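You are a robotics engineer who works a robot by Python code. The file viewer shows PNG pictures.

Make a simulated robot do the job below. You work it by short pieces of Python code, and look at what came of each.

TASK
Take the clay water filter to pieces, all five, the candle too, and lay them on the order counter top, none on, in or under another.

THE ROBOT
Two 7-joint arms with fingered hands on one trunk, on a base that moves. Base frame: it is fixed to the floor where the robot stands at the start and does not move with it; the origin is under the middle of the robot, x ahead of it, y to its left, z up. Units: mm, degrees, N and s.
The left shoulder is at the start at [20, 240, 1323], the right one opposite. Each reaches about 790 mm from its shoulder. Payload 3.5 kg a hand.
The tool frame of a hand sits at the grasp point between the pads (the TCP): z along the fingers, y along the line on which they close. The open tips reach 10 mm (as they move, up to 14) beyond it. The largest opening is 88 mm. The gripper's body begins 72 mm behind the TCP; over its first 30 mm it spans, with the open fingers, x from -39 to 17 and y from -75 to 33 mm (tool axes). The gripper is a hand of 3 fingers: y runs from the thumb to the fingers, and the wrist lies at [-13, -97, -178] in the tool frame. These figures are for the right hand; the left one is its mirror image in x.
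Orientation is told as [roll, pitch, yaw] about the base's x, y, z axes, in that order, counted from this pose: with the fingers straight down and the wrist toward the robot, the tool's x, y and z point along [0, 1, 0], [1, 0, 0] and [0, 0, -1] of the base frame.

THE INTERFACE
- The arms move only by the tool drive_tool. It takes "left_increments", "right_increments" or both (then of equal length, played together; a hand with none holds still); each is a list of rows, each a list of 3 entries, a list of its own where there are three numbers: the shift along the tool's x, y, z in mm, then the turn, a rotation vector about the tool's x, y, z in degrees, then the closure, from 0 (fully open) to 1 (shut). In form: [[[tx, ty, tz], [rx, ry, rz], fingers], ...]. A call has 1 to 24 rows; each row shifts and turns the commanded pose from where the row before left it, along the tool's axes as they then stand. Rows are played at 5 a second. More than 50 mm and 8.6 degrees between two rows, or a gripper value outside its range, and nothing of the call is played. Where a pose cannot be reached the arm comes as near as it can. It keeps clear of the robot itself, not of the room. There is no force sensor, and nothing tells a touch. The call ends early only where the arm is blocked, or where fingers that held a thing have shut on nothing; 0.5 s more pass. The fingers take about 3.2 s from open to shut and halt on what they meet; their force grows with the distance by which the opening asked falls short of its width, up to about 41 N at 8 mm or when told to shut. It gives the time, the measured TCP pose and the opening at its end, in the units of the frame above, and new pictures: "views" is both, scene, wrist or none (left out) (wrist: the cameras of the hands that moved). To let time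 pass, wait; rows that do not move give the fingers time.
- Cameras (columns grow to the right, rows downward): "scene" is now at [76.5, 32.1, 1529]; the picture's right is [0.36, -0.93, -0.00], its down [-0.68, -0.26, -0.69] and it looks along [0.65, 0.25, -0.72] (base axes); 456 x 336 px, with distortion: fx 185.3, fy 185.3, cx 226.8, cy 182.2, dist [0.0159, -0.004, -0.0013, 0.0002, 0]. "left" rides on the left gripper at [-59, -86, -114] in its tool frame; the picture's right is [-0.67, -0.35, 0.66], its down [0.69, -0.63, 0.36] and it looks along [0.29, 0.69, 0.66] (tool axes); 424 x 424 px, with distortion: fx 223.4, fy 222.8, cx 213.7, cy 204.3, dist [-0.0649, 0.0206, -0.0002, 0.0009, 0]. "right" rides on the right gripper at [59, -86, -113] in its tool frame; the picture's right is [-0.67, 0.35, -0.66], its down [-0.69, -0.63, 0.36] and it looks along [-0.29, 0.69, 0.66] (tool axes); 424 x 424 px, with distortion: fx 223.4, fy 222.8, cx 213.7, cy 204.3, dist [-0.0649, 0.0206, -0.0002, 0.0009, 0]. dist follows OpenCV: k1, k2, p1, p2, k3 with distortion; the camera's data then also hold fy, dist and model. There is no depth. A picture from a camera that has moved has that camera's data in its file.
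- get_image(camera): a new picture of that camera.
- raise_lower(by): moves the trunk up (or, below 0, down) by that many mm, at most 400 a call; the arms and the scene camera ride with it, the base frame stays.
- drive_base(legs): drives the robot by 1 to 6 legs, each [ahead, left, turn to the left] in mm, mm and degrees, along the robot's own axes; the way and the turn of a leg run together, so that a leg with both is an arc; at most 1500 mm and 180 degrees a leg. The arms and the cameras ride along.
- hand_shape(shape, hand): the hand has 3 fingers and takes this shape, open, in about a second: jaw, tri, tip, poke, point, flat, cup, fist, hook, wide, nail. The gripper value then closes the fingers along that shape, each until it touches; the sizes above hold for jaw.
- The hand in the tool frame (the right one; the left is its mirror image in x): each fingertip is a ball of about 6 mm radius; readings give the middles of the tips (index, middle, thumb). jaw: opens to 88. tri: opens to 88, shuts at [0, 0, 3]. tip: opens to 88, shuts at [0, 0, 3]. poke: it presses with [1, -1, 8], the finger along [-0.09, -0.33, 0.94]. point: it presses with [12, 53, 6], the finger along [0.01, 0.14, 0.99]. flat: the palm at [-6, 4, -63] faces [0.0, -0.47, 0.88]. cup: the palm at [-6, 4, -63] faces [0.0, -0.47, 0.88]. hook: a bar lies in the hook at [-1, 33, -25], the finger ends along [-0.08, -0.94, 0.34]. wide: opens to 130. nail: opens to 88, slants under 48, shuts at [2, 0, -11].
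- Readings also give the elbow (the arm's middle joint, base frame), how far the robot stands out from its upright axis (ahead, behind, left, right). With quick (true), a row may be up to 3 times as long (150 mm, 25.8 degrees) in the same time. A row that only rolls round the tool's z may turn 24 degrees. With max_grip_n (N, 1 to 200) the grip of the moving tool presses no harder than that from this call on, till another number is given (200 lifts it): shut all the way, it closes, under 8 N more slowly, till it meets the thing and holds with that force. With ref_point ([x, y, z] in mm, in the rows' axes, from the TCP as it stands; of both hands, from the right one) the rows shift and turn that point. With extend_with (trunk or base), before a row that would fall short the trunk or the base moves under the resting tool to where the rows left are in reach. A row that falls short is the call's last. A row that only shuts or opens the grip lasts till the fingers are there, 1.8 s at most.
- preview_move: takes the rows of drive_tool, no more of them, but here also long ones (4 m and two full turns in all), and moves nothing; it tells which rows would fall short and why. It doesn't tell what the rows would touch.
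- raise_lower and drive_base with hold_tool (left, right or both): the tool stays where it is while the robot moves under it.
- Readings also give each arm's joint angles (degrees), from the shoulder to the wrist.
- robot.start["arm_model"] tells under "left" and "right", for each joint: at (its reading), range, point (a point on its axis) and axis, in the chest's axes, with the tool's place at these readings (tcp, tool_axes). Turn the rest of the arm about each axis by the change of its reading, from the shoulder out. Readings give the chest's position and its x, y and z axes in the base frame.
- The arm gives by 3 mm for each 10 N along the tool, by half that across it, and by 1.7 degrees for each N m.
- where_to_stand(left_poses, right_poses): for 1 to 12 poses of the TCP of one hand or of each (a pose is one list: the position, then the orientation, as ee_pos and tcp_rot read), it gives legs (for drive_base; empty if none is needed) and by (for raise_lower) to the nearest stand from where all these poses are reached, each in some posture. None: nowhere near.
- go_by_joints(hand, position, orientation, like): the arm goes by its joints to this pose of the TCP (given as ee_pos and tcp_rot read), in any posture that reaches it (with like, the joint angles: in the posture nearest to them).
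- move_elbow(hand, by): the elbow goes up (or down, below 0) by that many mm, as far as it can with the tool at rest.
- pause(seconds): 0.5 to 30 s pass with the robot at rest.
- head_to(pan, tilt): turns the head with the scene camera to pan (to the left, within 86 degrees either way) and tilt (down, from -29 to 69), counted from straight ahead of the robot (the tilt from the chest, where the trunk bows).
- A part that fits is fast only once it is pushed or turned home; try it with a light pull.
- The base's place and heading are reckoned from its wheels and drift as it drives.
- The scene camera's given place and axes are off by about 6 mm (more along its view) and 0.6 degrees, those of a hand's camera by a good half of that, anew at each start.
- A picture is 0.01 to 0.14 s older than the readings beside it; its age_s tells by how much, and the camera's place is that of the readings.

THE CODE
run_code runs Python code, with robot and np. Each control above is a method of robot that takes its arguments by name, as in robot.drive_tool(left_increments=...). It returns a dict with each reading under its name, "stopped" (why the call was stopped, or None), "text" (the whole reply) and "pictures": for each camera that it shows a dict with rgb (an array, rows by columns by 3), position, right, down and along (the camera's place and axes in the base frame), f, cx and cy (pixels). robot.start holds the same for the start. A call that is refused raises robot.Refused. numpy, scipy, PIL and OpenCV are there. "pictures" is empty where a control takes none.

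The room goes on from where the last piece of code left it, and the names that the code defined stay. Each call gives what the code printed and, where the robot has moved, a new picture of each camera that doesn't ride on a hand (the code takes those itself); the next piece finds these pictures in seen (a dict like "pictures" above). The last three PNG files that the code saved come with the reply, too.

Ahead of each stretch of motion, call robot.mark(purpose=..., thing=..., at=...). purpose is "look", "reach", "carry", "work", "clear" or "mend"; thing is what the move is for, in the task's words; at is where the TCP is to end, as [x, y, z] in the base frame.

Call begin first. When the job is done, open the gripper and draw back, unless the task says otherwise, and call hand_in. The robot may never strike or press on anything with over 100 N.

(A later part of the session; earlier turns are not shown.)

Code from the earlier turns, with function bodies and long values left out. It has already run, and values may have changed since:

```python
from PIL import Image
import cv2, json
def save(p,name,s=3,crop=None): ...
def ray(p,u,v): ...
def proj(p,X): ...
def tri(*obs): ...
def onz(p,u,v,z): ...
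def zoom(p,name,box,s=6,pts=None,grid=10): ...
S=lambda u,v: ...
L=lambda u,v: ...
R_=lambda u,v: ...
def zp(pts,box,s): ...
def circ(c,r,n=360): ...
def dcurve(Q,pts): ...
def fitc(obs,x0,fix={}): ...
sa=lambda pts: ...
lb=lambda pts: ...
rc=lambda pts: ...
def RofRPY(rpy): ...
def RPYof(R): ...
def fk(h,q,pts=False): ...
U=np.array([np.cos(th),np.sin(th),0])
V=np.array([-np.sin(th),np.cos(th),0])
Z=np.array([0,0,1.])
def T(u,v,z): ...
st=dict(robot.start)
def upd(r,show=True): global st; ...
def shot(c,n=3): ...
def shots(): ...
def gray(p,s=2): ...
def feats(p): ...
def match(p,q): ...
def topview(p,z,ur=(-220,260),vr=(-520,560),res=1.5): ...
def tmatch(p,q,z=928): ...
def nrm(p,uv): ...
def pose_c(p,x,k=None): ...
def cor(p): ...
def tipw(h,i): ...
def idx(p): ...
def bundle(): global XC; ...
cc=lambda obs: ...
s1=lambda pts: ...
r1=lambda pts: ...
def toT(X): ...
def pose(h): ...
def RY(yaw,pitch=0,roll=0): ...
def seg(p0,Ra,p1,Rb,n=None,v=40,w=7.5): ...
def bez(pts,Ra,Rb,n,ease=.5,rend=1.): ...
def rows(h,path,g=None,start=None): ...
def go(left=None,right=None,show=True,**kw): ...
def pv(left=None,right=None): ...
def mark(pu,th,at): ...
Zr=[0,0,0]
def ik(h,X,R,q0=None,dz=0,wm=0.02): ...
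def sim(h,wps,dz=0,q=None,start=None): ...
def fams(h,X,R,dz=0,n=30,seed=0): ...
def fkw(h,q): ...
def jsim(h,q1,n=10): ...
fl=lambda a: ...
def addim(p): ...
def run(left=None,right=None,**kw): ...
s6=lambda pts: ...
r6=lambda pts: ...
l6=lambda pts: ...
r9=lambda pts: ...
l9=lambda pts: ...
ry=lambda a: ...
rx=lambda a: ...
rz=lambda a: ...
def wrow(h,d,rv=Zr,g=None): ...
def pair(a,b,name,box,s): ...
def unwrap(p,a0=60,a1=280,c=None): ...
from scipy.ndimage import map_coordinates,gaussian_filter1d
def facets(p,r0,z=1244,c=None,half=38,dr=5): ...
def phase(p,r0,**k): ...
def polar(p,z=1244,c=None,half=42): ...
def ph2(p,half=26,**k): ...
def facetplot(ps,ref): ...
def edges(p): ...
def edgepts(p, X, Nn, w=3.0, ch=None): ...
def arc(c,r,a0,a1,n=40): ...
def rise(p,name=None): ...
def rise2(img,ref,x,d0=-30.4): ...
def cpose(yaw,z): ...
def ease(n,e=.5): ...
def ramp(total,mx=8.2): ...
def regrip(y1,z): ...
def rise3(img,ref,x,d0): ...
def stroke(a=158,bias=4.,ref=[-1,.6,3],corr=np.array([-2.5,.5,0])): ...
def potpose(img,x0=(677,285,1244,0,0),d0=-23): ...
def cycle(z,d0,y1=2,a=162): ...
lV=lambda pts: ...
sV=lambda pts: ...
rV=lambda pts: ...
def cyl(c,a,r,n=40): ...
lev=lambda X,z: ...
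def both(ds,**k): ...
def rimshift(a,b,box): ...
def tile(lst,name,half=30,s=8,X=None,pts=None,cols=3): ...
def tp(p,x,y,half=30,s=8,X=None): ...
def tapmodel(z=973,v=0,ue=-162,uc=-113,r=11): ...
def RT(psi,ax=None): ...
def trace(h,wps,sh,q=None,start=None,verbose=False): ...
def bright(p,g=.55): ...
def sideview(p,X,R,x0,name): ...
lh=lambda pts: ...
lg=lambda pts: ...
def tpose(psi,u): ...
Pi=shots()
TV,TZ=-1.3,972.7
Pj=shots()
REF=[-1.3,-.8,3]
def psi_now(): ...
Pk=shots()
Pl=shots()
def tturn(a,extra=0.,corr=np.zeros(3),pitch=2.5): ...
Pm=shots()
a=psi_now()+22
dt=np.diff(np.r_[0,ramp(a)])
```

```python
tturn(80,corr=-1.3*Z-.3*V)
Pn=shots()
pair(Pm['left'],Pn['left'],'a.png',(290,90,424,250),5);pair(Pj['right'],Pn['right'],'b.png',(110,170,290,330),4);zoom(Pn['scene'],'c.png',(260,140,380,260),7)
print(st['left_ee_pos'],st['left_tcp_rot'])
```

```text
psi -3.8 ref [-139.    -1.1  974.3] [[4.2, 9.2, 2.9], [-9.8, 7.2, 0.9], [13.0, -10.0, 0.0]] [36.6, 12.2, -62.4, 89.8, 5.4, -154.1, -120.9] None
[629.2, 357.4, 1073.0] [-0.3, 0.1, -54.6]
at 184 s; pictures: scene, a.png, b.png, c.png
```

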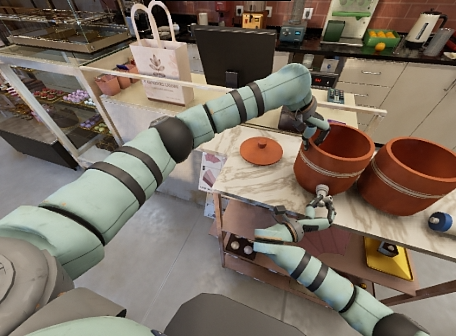

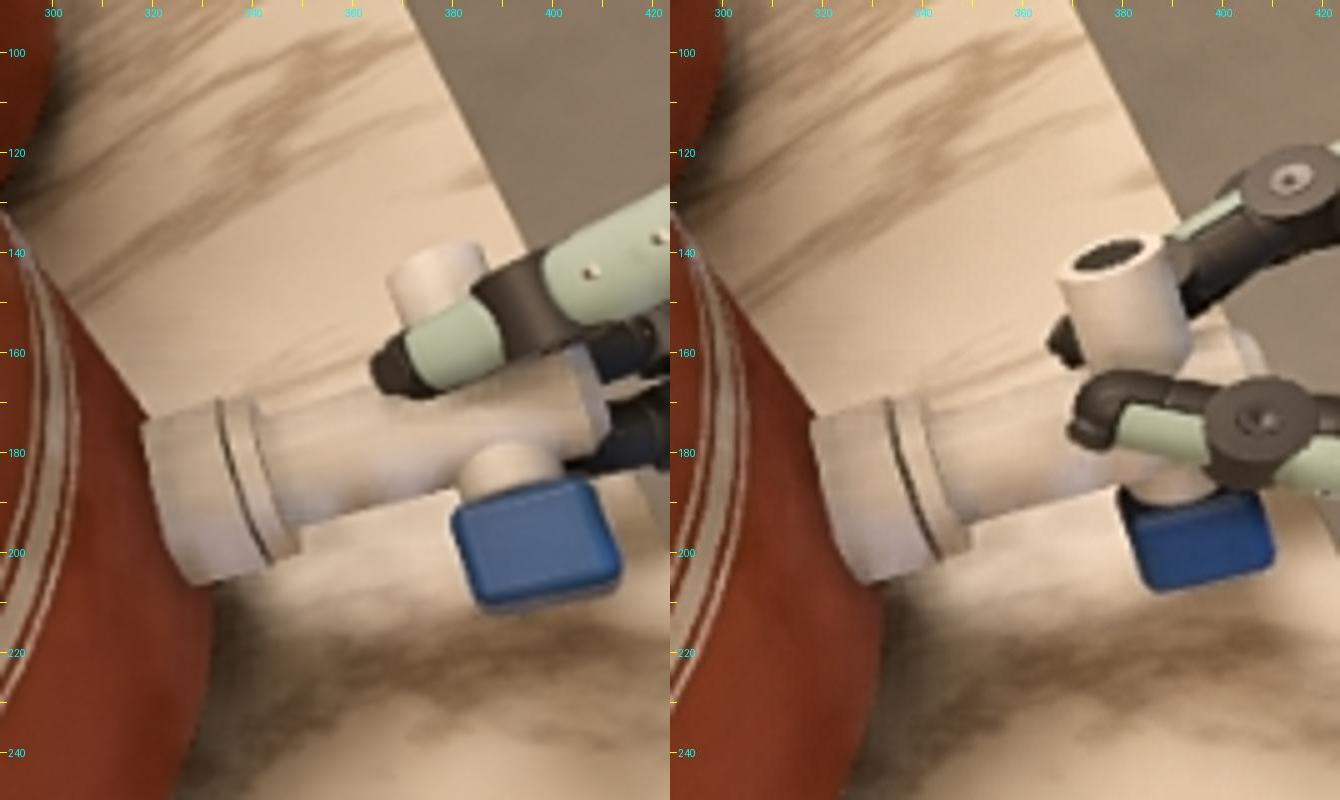

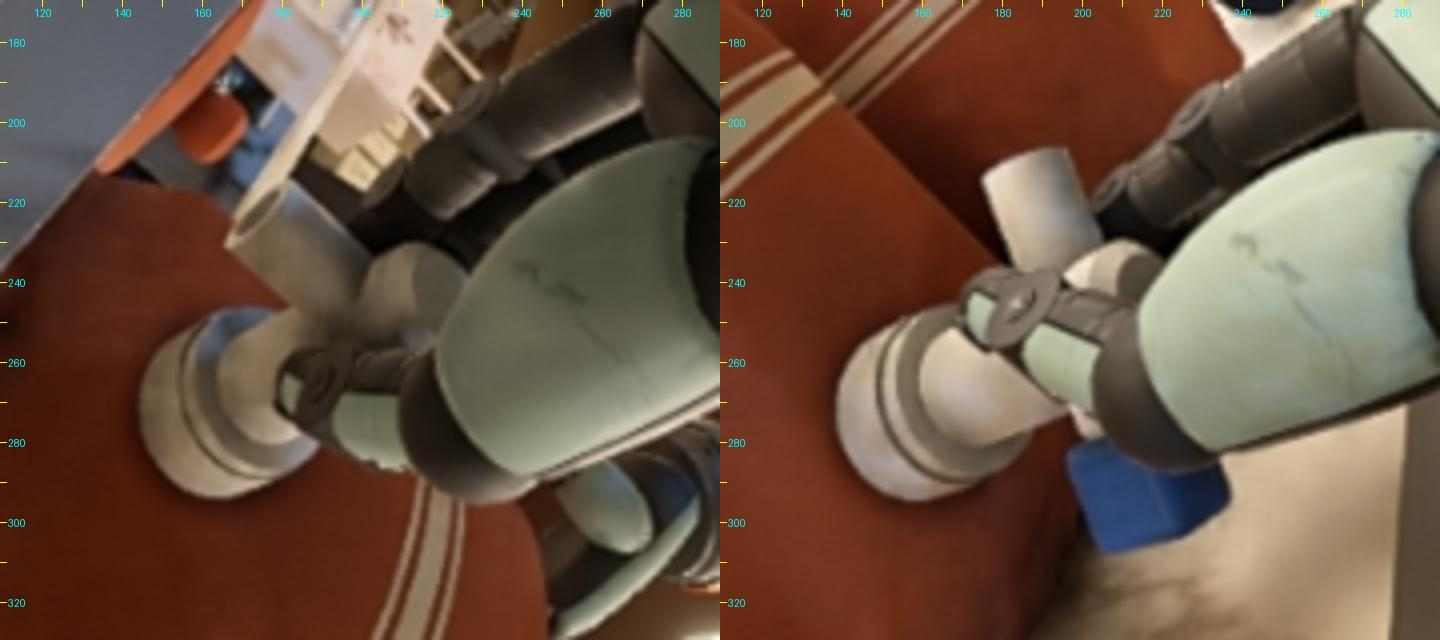

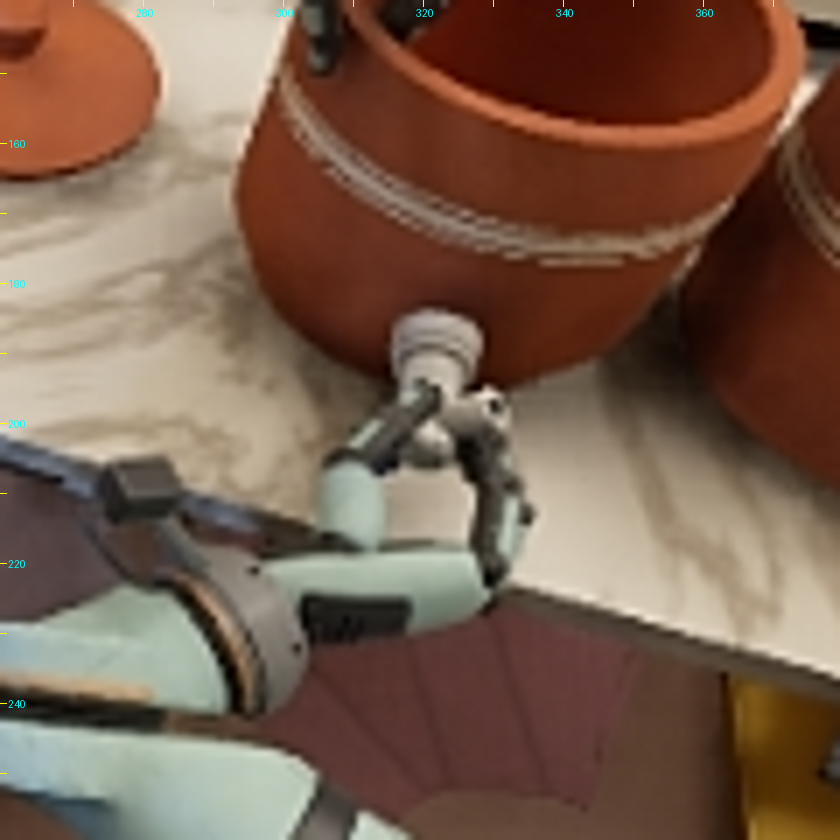

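```python
b=tri((cor(Pn['left']),377.7,140.6),(cor(Pn['right']),186,210.5));t=toT(b[0]);print('spout',t,b[1],np.degrees(np.arctan2(-(t[1]-TV),-(t[2]-TZ))))
run(right=[wrow('right',-d*U,-a*U) for d,a in ((0,0),(.5,3),(1,4),(1,3))],ref_point=REF,max_grip_n=10,show=False)
p,R=pose('right');print('psi',psi_now(),'ref',toT(p+R@REF),st['right_fingertips'],st['right_joint angles'],st['stopped'])
Po=shots()
pair(Pn['left'],Po['left'],'a.png',(290,90,424,250),5);pair(Pn['right'],Po['right'],'b.png',(110,170,290,330),4)
w=[(p-32*U,R)]+[tpose(a,-174) for a in (30,70,110,150,180,195)]+[tpose(195,-142)]+[tpose(a,-142) for a in (150,110,70,30,-5)]
pv(right=rows('right',w))
```

```text
spout [-147.1   -9.6 1001.1] [0.4, 0.4] 163.70881204230142
psi -13.7 ref [-140.5    1.   975.4] [[5.2, 10.6, 2.9], [-9.3, 8.7, 2.3], [11.5, -12.1, 1.6]] [36.3, 12.8, -64.4, 87.3, -2.2, -152.1, -128.9] None
every row is in reach
right fingertips at the last pose, as now bent (base frame): [[533.0, 258.0, 976.0], [532.0, 258.0, 962.0], [532.0, 281.0, 981.0]]
at 185 s; pictures: scene, a.png, b.png
```

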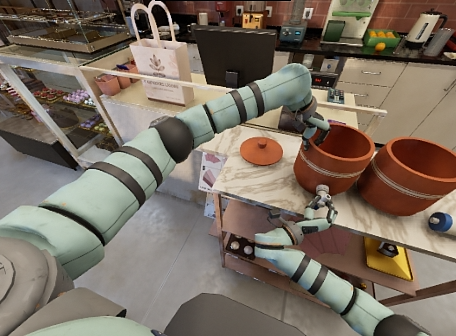

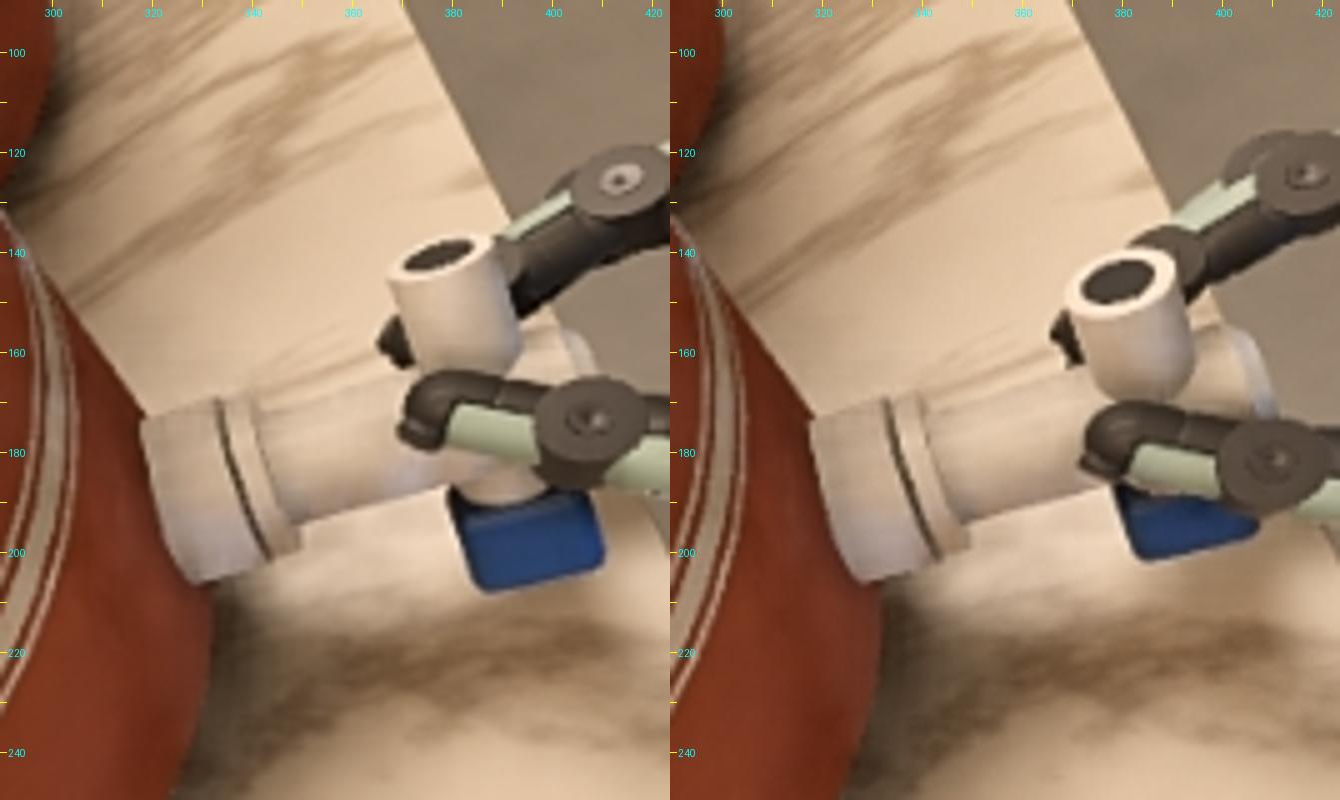

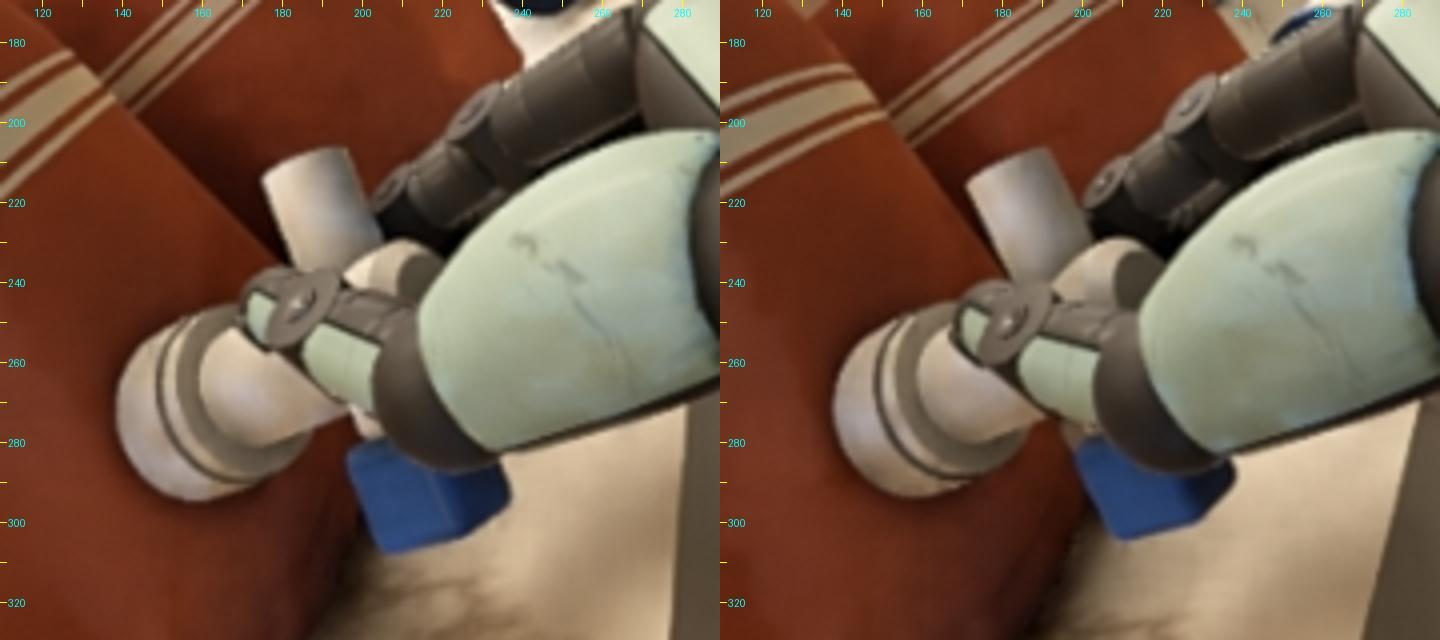

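```python
b=tri((cor(Po['left']),379.5,146),(cor(Po['right']),181.5,211));print('spout',toT(b[0]),b[1])
b=tri((cor(Po['left']),343.8,184),(cor(Po['right']),170,267));print('flange',toT(b[0]),b[1])
def treturn(psi1,ugrip):
    mark('reach','tap',tpose(psi1,ugrip)[0])
    go(right=[[Zr,Zr,.56]],show=False)
    p,R=pose('right');s0=psi_now();ub=ugrip-35
    path=[(p-8*U,R),(p-22*U,R),tpose(s0+3,ub+2)]
    n=int(np.ceil((psi1-s0-3)/8.3));path+=[tpose(s0+3+(psi1-s0-3)*i/n,ub) for i in range(1,n+1)]
    rw=rows('right',path)
    if len(rw)>24:
        path=path[:3]+[tpose(s0+3+(psi1-s0-3)*t,ub) for t in ramp(psi1-s0-3,11.5)]
        run(right=rows('right',path),quick=True,show=False)
    else: run(right=rw,show=False)
    p,R=pose('right');print('back',psi_now(),toT(p+R@REF),st['right_joint angles'],st['stopped'])
TV,TZ=0.,973.
treturn(186,-142)
Pp=shots()
pts=tapmodel(TZ,TV,-159.7,-110.3,10)
pair(Pi['left'],Pp['left'],'a.png',(290,90,424,250),5);pair(Pi['right'],Pp['right'],'b.png',(110,210,230,330),6)
```

```text
spout [-147.8   -1.7 1004.8] [0.5, 0.5]
flange [-112.9    6.1  976.1] [0.9, 0.9]
back -174.0 [-178.8   -2.9  971.7] [-1.9, 23.5, -18.7, 117.3, 92.4, -23.0, -143.0] None
at 192 s; pictures: scene, a.png, b.png
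```

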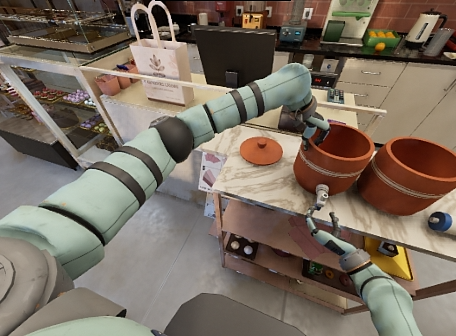

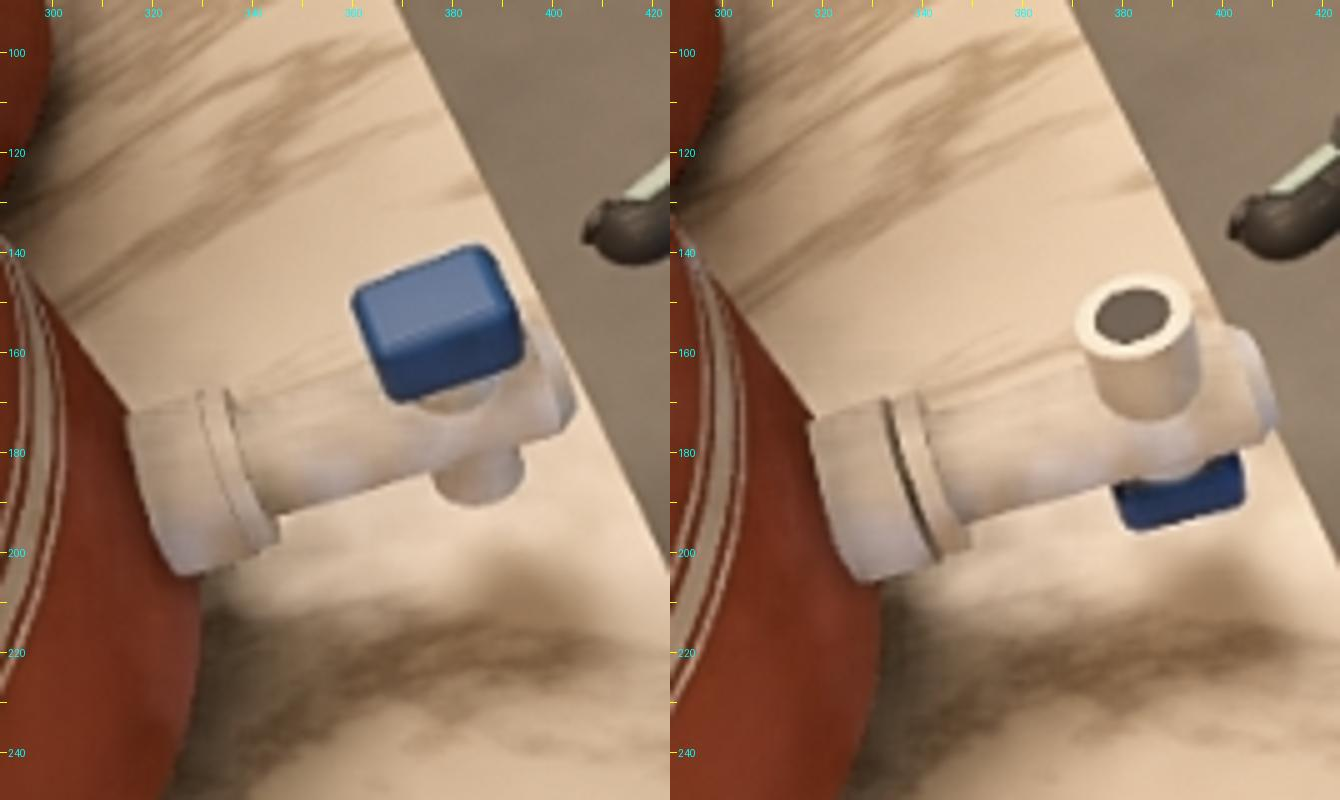

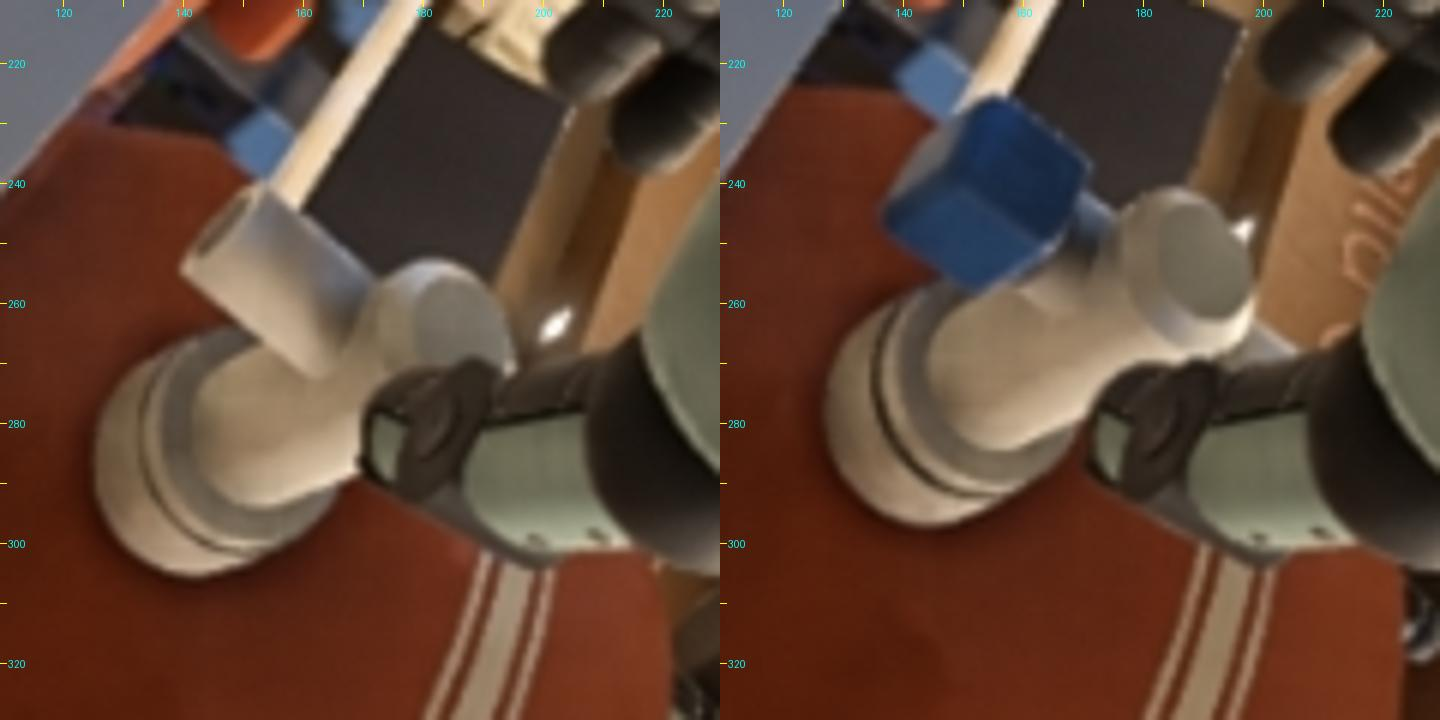

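```python
a=tri((cor(Pp['right']),154.3,272.5),(cor(Pp['left']),344.2,183.8));b=tri((cor(Pp['right']),190,252.3),(cor(Pp['left']),408.3,164.8))
print(toT(a[0]),a[1],toT(b[0]),b[1],st['left_ee_pos'],st['robot x, y, heading'])
o,d=ray(cor(Pp['left']),382.3,152.5);print('spout',toT(o+d*(1003-o[2])/d[2]))
```

```text
[-111.8    3.9  976. ] [0.6, 0.6] [-161.3    5.4  976.1] [0.1, 0.1] [627.9, 357.9, 1073.5] [31.2, 334.7, 5.8]
spout [-146.7    2.8 1003. ]
at 192 s; pictures: none, as the robot has not moved
```

```python
TV,TZ=4.5,975.3
REF=[.3,0,3]
def tpose(psi,u):
    R=RT(psi)@rx(-8);return T(u,TV,TZ)-R@np.array(REF),R
def tgrip(psi,u,f=12):
    p,R=pose('right');X1,R1=tpose(psi,u)
    run(right=rows('right',bez([p,X1-28*U,X1],R,R1,4,.6),[.56,.56,.58,.62]),show=False)
    go(right=[[Zr,Zr,1.]],max_grip_n=f,show=False)
    p,R=pose('right');print('grip',psi_now(),toT(p+R@REF),st['right_fingertips'],st['right_finger_gap'])
tgrip(184,-143)
Pq=shots()
mark('work','tap',T(-147,TV,TZ))
assert 20<np.mean([t[1] for t in st['right_fingertips'][:2]])-st['right_fingertips'][2][1]<36
t=ramp(186,8.5);print(len(t))
def tturn(a,extra=0.,corr=np.zeros(3),pitch=2.5):
    t=ramp(a,8.5);dt=np.diff(np.r_[0,t]);b=np.zeros(len(t));b[-3:]=extra/3
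    run(right=[wrow('right',-(pitch*a/360*d+bb)*U+corr*d,-a*d*U) for d,bb in zip(dt,b)],ref_point=REF,show=False)
    p,R=pose('right');print('psi',psi_now(),'ref',toT(p+R@REF),st['right_fingertips'],st['right_joint angles'],st['stopped'],st['left_ee_pos'])
tturn(188,2.,corr=-1.5*Z-1*V,pitch=3)
Pr=shots()
pair(Pq['left'],Pr['left'],'a.png',(290,90,424,250),5);pair(Pq['right'],Pr['right'],'b.png',(110,170,290,330),4)
```

```text
grip -176.2 [-141.     4.9  976.2] [[4.8, 11.9, 3.9], [-8.7, 10.5, 3.0], [0.0, -17.2, 2.2]] 14.6
23
psi -4.5 ref [-146.     3.9  977.3] [[3.5, 11.6, 2.4], [-9.7, 10.1, 4.1], [-0.7, -15.6, 2.0]] [35.4, 10.7, -61.8, 89.7, 2.8, -154.0, -122.9] None [629.0, 357.6, 1071.1]
at 200 s; pictures: scene, a.png, b.png
```

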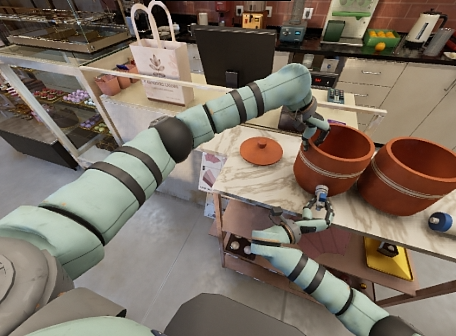

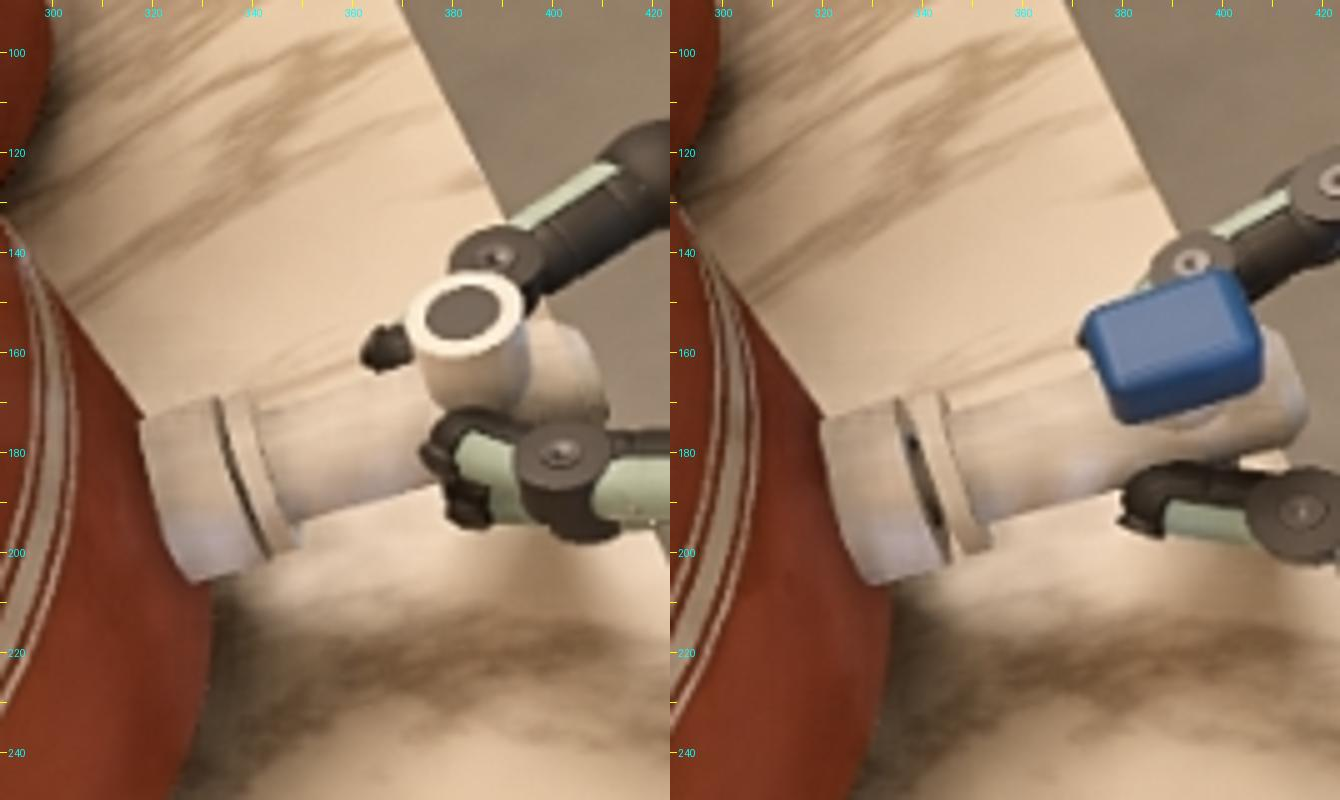

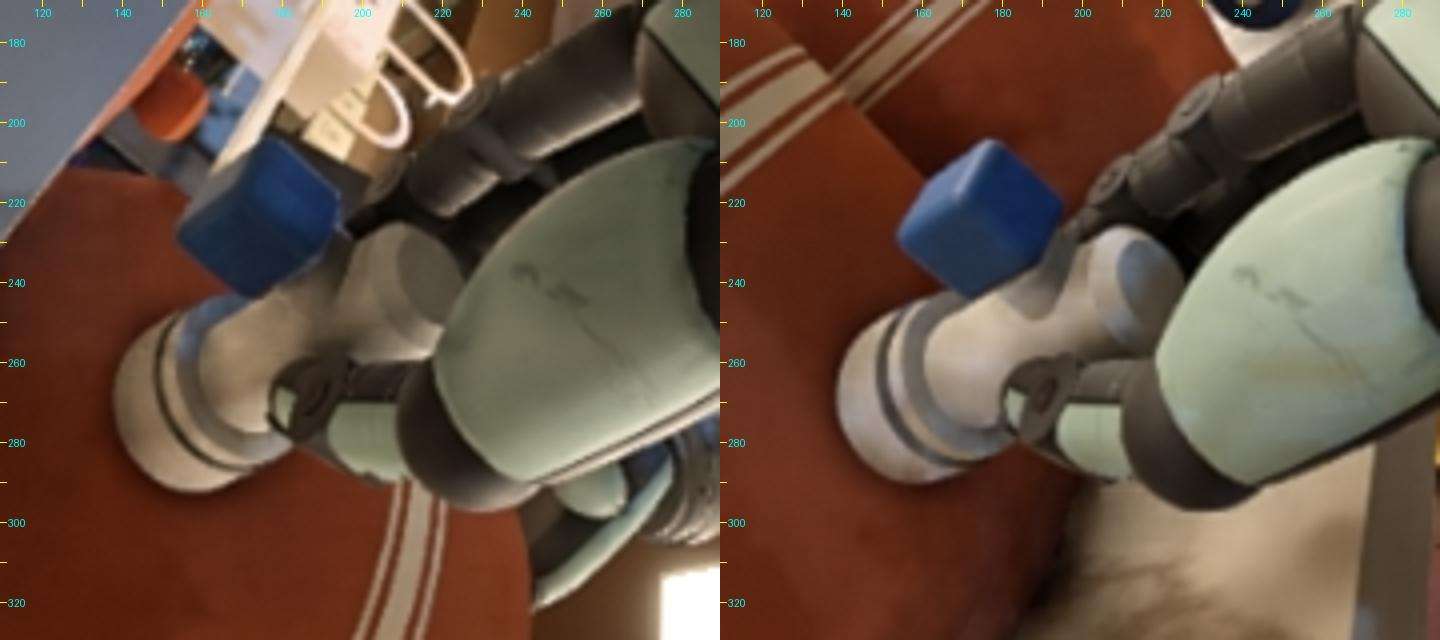

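```python
def gapplot(ps):
    d=np.array([np.cos(np.radians(-16.5)),np.sin(np.radians(-16.5))]);n=np.array([-d[1],d[0]]);s=np.arange(-15,50,.1);out=[]
    for p in ps:
        w=np.arange(-22,22,.25);Q=np.array([321,189.5])+s[None,:,None]*d+w[:,None,None]*n
        im=np.stack([map_coordinates(p['rgb'][...,c].astype(float),[Q[...,1],Q[...,0]],order=3) for c in range(3)],-1)
        pr=im[abs(w)<4][...,1].mean(0);g=gaussian_filter1d(pr,4,order=1);i0=g[:250].argmax()
        seg_=g[i0+135:i0+300];i1=seg_.argmax()+i0+135
        print(round(s[i0],1),round(s[i1]-s[i0],2))
        out.append(np.clip(np.roll(im,100-i0,1),0,255).astype(np.uint8))
    Image.fromarray(np.vstack(out)).save('c.png')
gapplot([x['left'] for x in (Pi,Pm,Pn,Pp,Pr)])
```

```text
-2.7 16.8
-0.4 17.3
-0.5 17.8
-0.8 18.0
1.0 20.2
at 200 s; pictures: c.png
```

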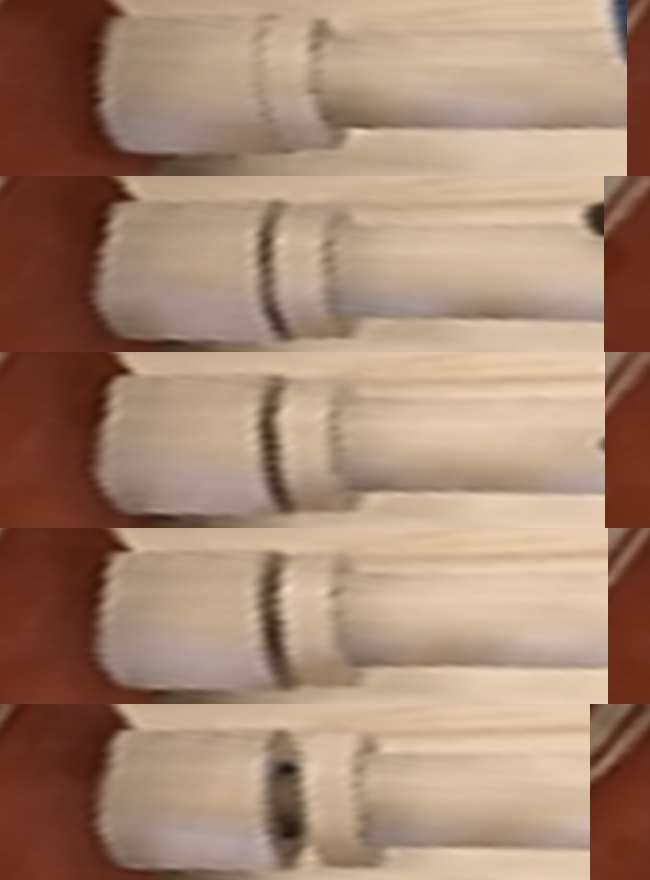

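```python
treturn(184,-146)
Ps=shots()
pair(Pp['left'],Ps['left'],'a.png',(290,90,424,250),5);pair(Pp['right'],Ps['right'],'b.png',(110,210,230,330),6)
def track(a,b,box,ch=None):
    f=lambda p:cv2.resize(cv2.cvtColor(p['rgb'],cv2.COLOR_RGB2GRAY),None,fx=4,fy=4,interpolation=cv2.INTER_CUBIC)
    A,B=f(a),f(b);m=16;x0,y0,x1,y1=box;X0=max(0,x0-m)
    c=cv2.matchTemplate(B[4*(y0-m):4*(y1+m),4*X0:4*(x1+m)],A[4*y0:4*y1,4*x0:4*x1],cv2.TM_CCOEFF_NORMED);y,x=np.unravel_index(c.argmax(),c.shape)
    return np.array([x/4+X0-x0,y/4-m]),round(float(c.max()),2)
def bosspos(Pz):
    d1,c1=track(Pp['right'],Pz['right'],(122,262,150,302));d2,c2=track(Pp['left'],Pz['left'],(310,165,334,212))
    b=tri((cor(Pz['right']),*(np.array([154.3,272.5])+d1)),(cor(Pz['left']),*(np.array([344.2,183.8])+d2)));print('boss',toT(b[0]),b[1],d1,c1,d2,c2);return toT(b[0])
bosspos(Pp);bosspos(Pi);bosspos(Ps)
```

```text
back -175.7 [-180.5    2.5  974.4] [-0.2, 27.5, -22.0, 118.6, 85.1, -18.6, -136.8] None
boss [-111.8    3.9  976. ] [0.6, 0.6] [0. 0.] 1.0 [0. 0.] 1.0
boss [-110.    -0.9  974.7] [1.3, 1.3] [-2.75  8.75] 0.93 [-2.5 -1. ] 0.98
boss [-113.9    4.8  976.8] [0.9, 0.9] [-3.25  1.25] 0.92 [1.75 0.75] 0.99
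at 207 s; pictures: scene, a.png, b.png
```

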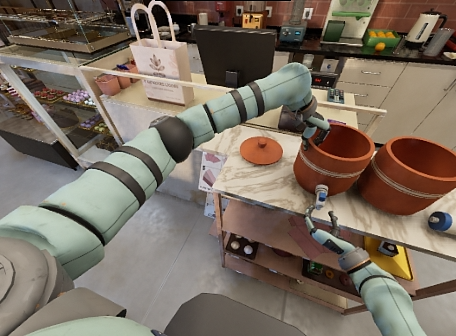

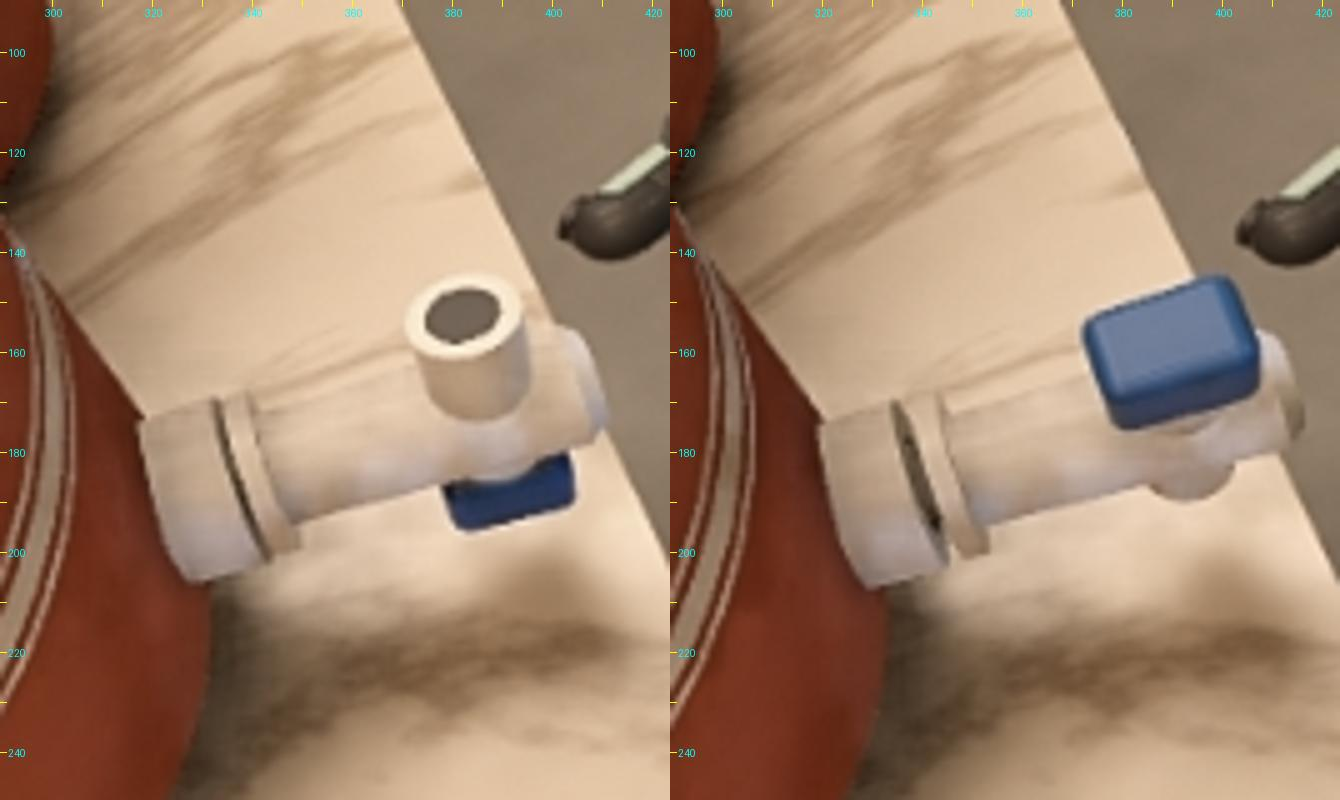

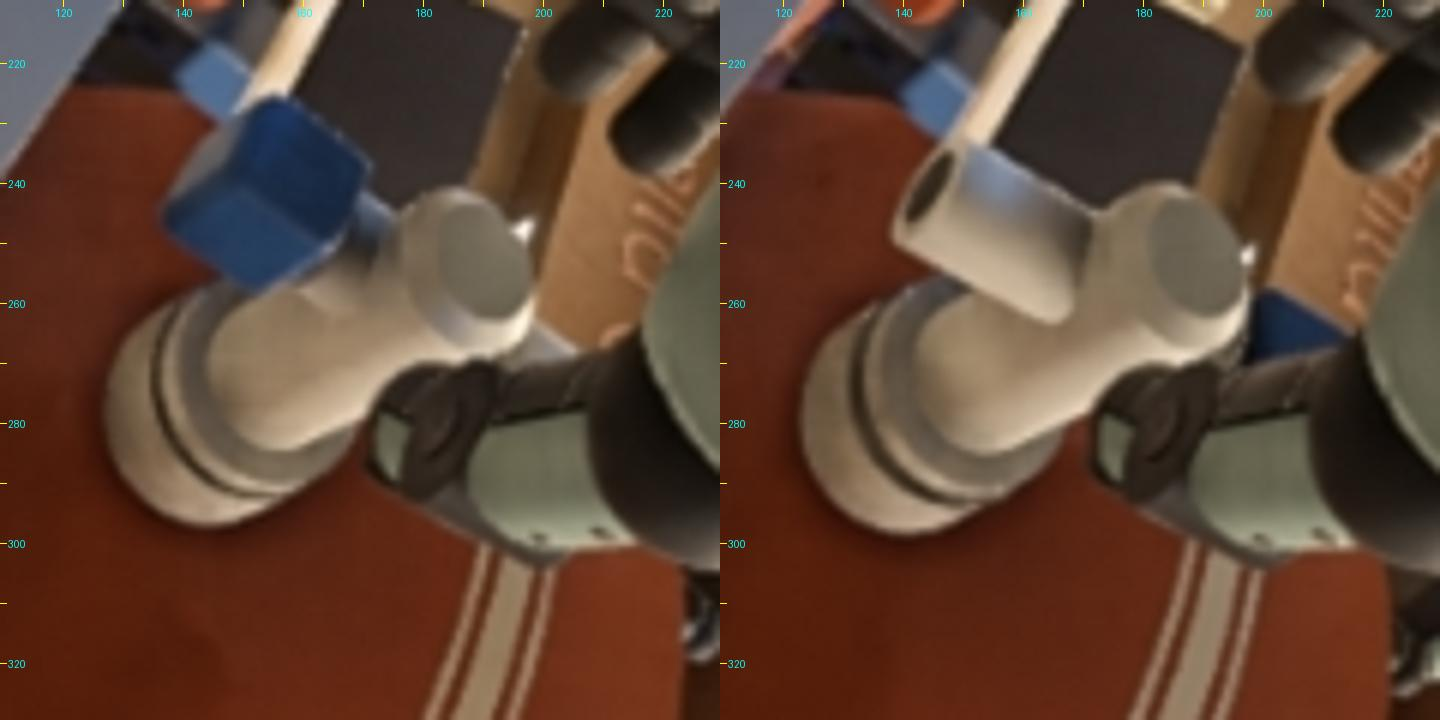

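```python
b=tri((cor(Ps['right']),188.7,251.2),(cor(Ps['left']),414,165.5));e=toT(b[0]);print(e,b[1])
TV,TZ=e[1]-1.3,e[2]-1.2
tgrip(180,e[0]+17.5)
Pt=shots()
mark('work','tap',T(e[0]+14,TV,TZ))
assert 20<np.mean([t[1] for t in st['right_fingertips'][:2]])-st['right_fingertips'][2][1]<36
tturn(184,1.5,corr=-2.5*Z-.5*V,pitch=3)
Pu=shots()
pair(Pt['left'],Pu['left'],'a.png',(290,90,424,250),5);pair(Pt['right'],Pu['right'],'b.png',(110,170,290,330),4);gapplot([x['left'] for x in (Pp,Ps,Pu)])
```

```text
[-165.1    7.3  976.6] [0.1, 0.1]
grip -180.0 [-145.6    5.9  975.1] [[4.9, 12.7, 3.2], [-9.7, 11.2, 3.2], [0.6, -14.4, 1.8]] 16.1
psi -3.7 ref [-148.2    6.3  977. ] [[4.9, 12.7, 3.2], [-8.6, 11.8, 3.7], [0.2, -14.0, 2.6]] [34.5, 10.5, -61.5, 90.2, 0.7, -152.4, -123.7] None [628.7, 357.6, 1071.1]
-0.8 18.0
0.6 19.8
0.6 21.9
at 214 s; pictures: scene, a.png, b.png, c.png
```

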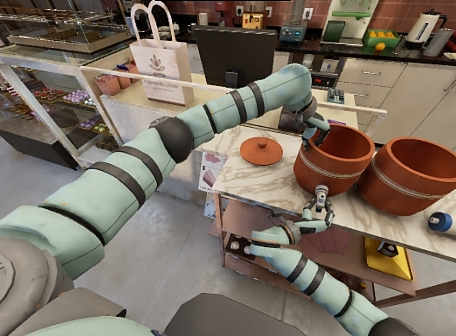

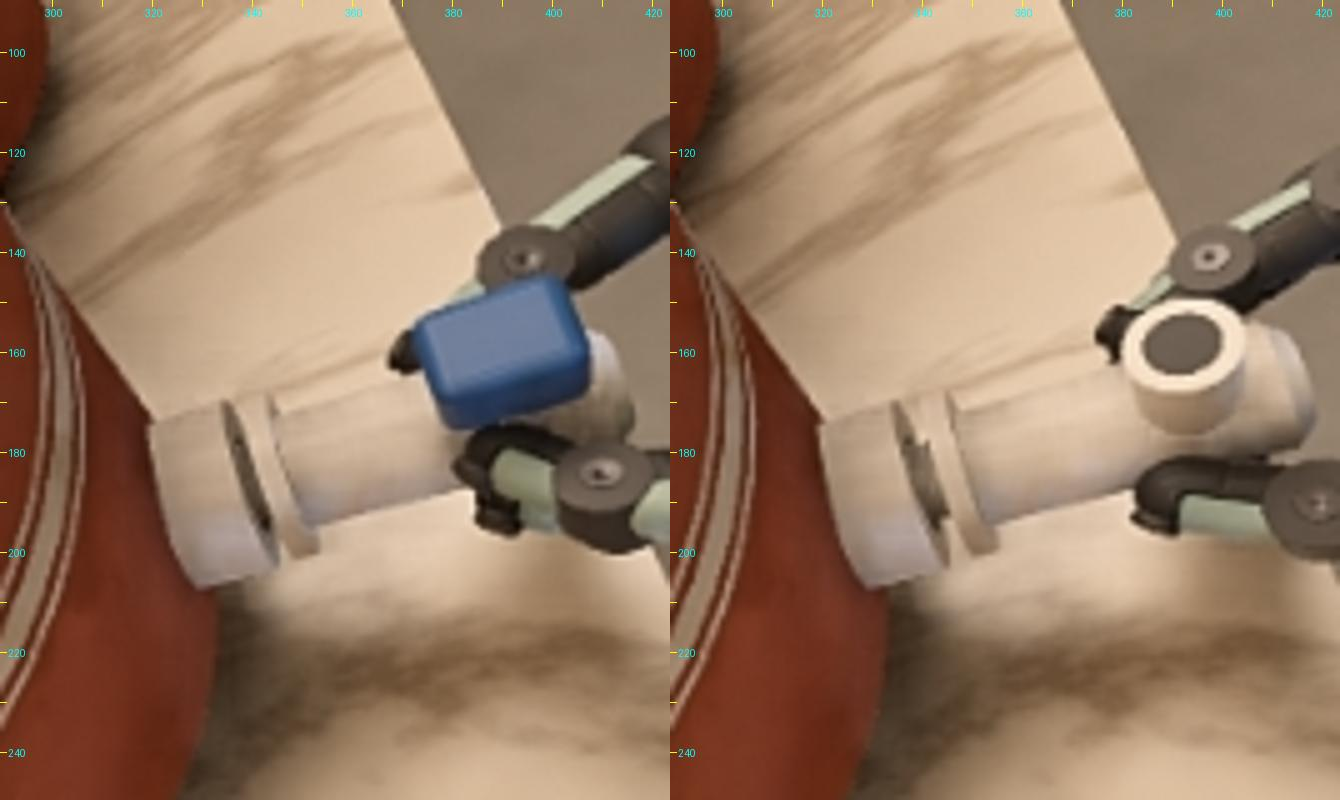

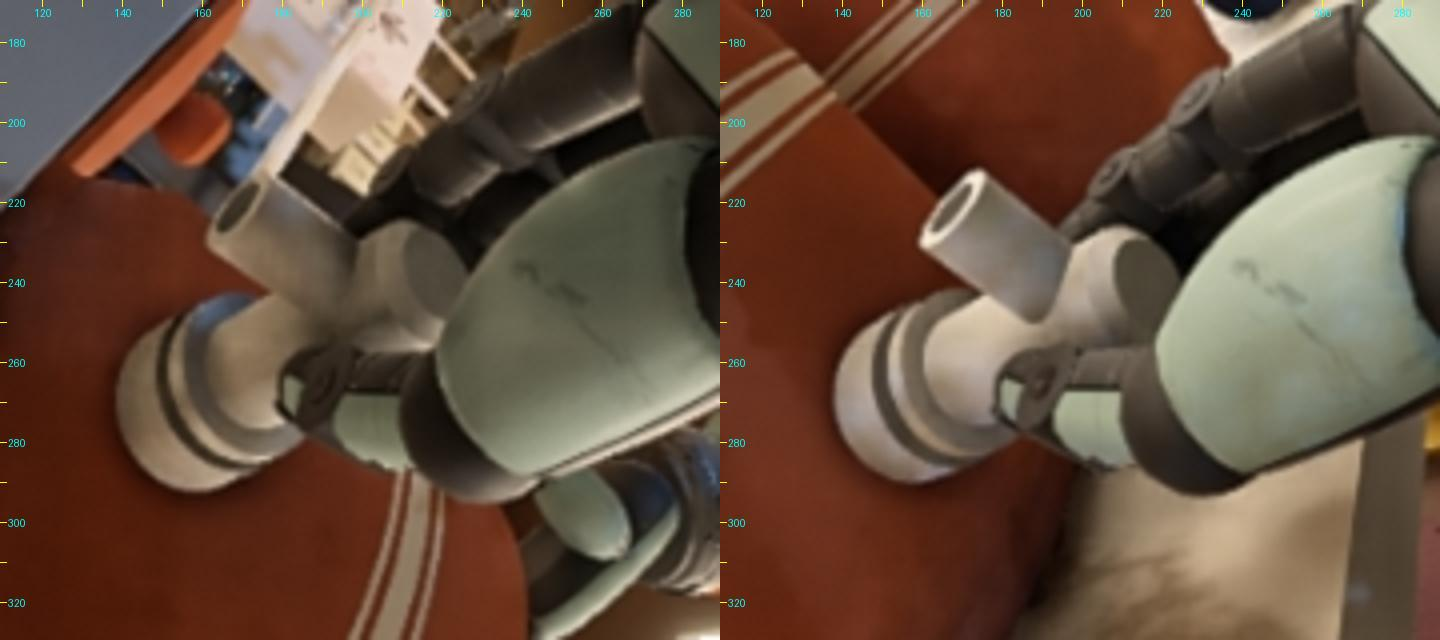

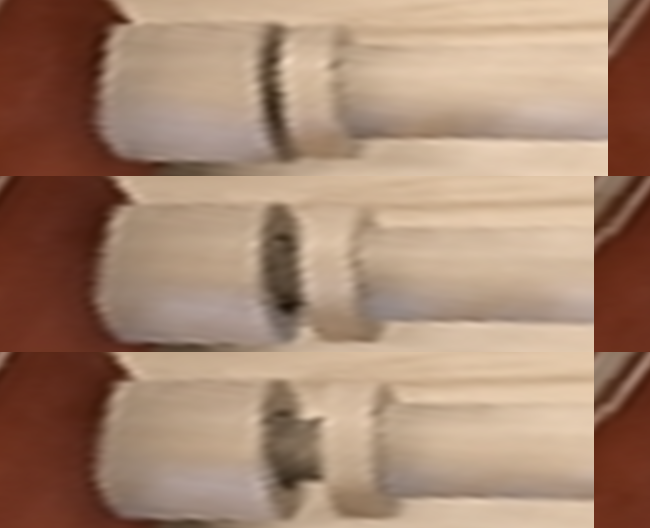

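```python
def endpos(Pz,ref,uvr,uvl):
    d1,c1=track(ref['right'],Pz['right'],(int(uvr[0])-12,int(uvr[1])-13,int(uvr[0])+10,int(uvr[1])+14))
    o,d=ray(cor(Pz['right']),*(np.array(uvr)+d1));return o,d,d1,c1
def tcycle(psi,uend,a):
    global TV,TZ
    treturn(psi,uend+17.5)
    A=shots();bp=bosspos(A)
    o,d,d1,c1=endpos(A,Ps,(188.7,251.2),None);e=toT(o+d*((T(uend,0,0)-o)@U)/(d@U));print('end',e,d1,c1)
    pair(Ps['right'],A['right'],'b.png',(110,210,230,330),6)
    assert c1>.75 and abs(e[1]-7)<4 and abs(e[2]-976.5)<3 and abs(bp[0]+114)<4
    TV,TZ=e[1]-1.3,e[2]-1.2
    tgrip(psi,uend+17.5)
    B=shots()
    mark('work','tap',T(uend+14,TV,TZ))
    assert 20<np.mean([t[1] for t in st['right_fingertips'][:2]])-st['right_fingertips'][2][1]<36
    tturn(a,1.8,corr=-2.5*Z-.5*V,pitch=3)
    E=shots()
    pair(B['left'],E['left'],'a.png',(290,90,424,250),5);pair(B['right'],E['right'],'b.png',(110,170,290,330),4);gapplot([x['left'] for x in (Ps,A,E)])
    return A,B,E
K4=tcycle(176,-166.6,182)
```

```text
back 176.1 [-184.7    4.8  976.7] [-1.6, 22.5, -18.4, 122.3, 68.8, -31.2, -122.5] None
boss [-114.     5.4  977.2] [0.6, 0.6] [-8.25  4.25] 0.88 [1.75 0.75] 0.99
end [-166.6    8.2  976.7] [-4.75  2.75] 0.87
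grip 175.8 [-147.1    8.8  973. ] [[5.4, 10.5, 2.8], [-8.7, 11.3, 2.8], [-0.4, -16.8, 1.7]] 15.3
psi -6.0 ref [-150.3    6.5  978.8] [[5.3, 12.1, 2.5], [-9.9, 11.0, 3.4], [1.3, -16.0, 2.4]] [34.6, 10.2, -62.0, 89.5, 0.2, -153.9, -124.4] None [628.1, 357.6, 1072.5]
0.6 19.8
0.4 22.0
1.9 24.1
at 229 s; pictures: scene, a.png, b.png, c.png
```

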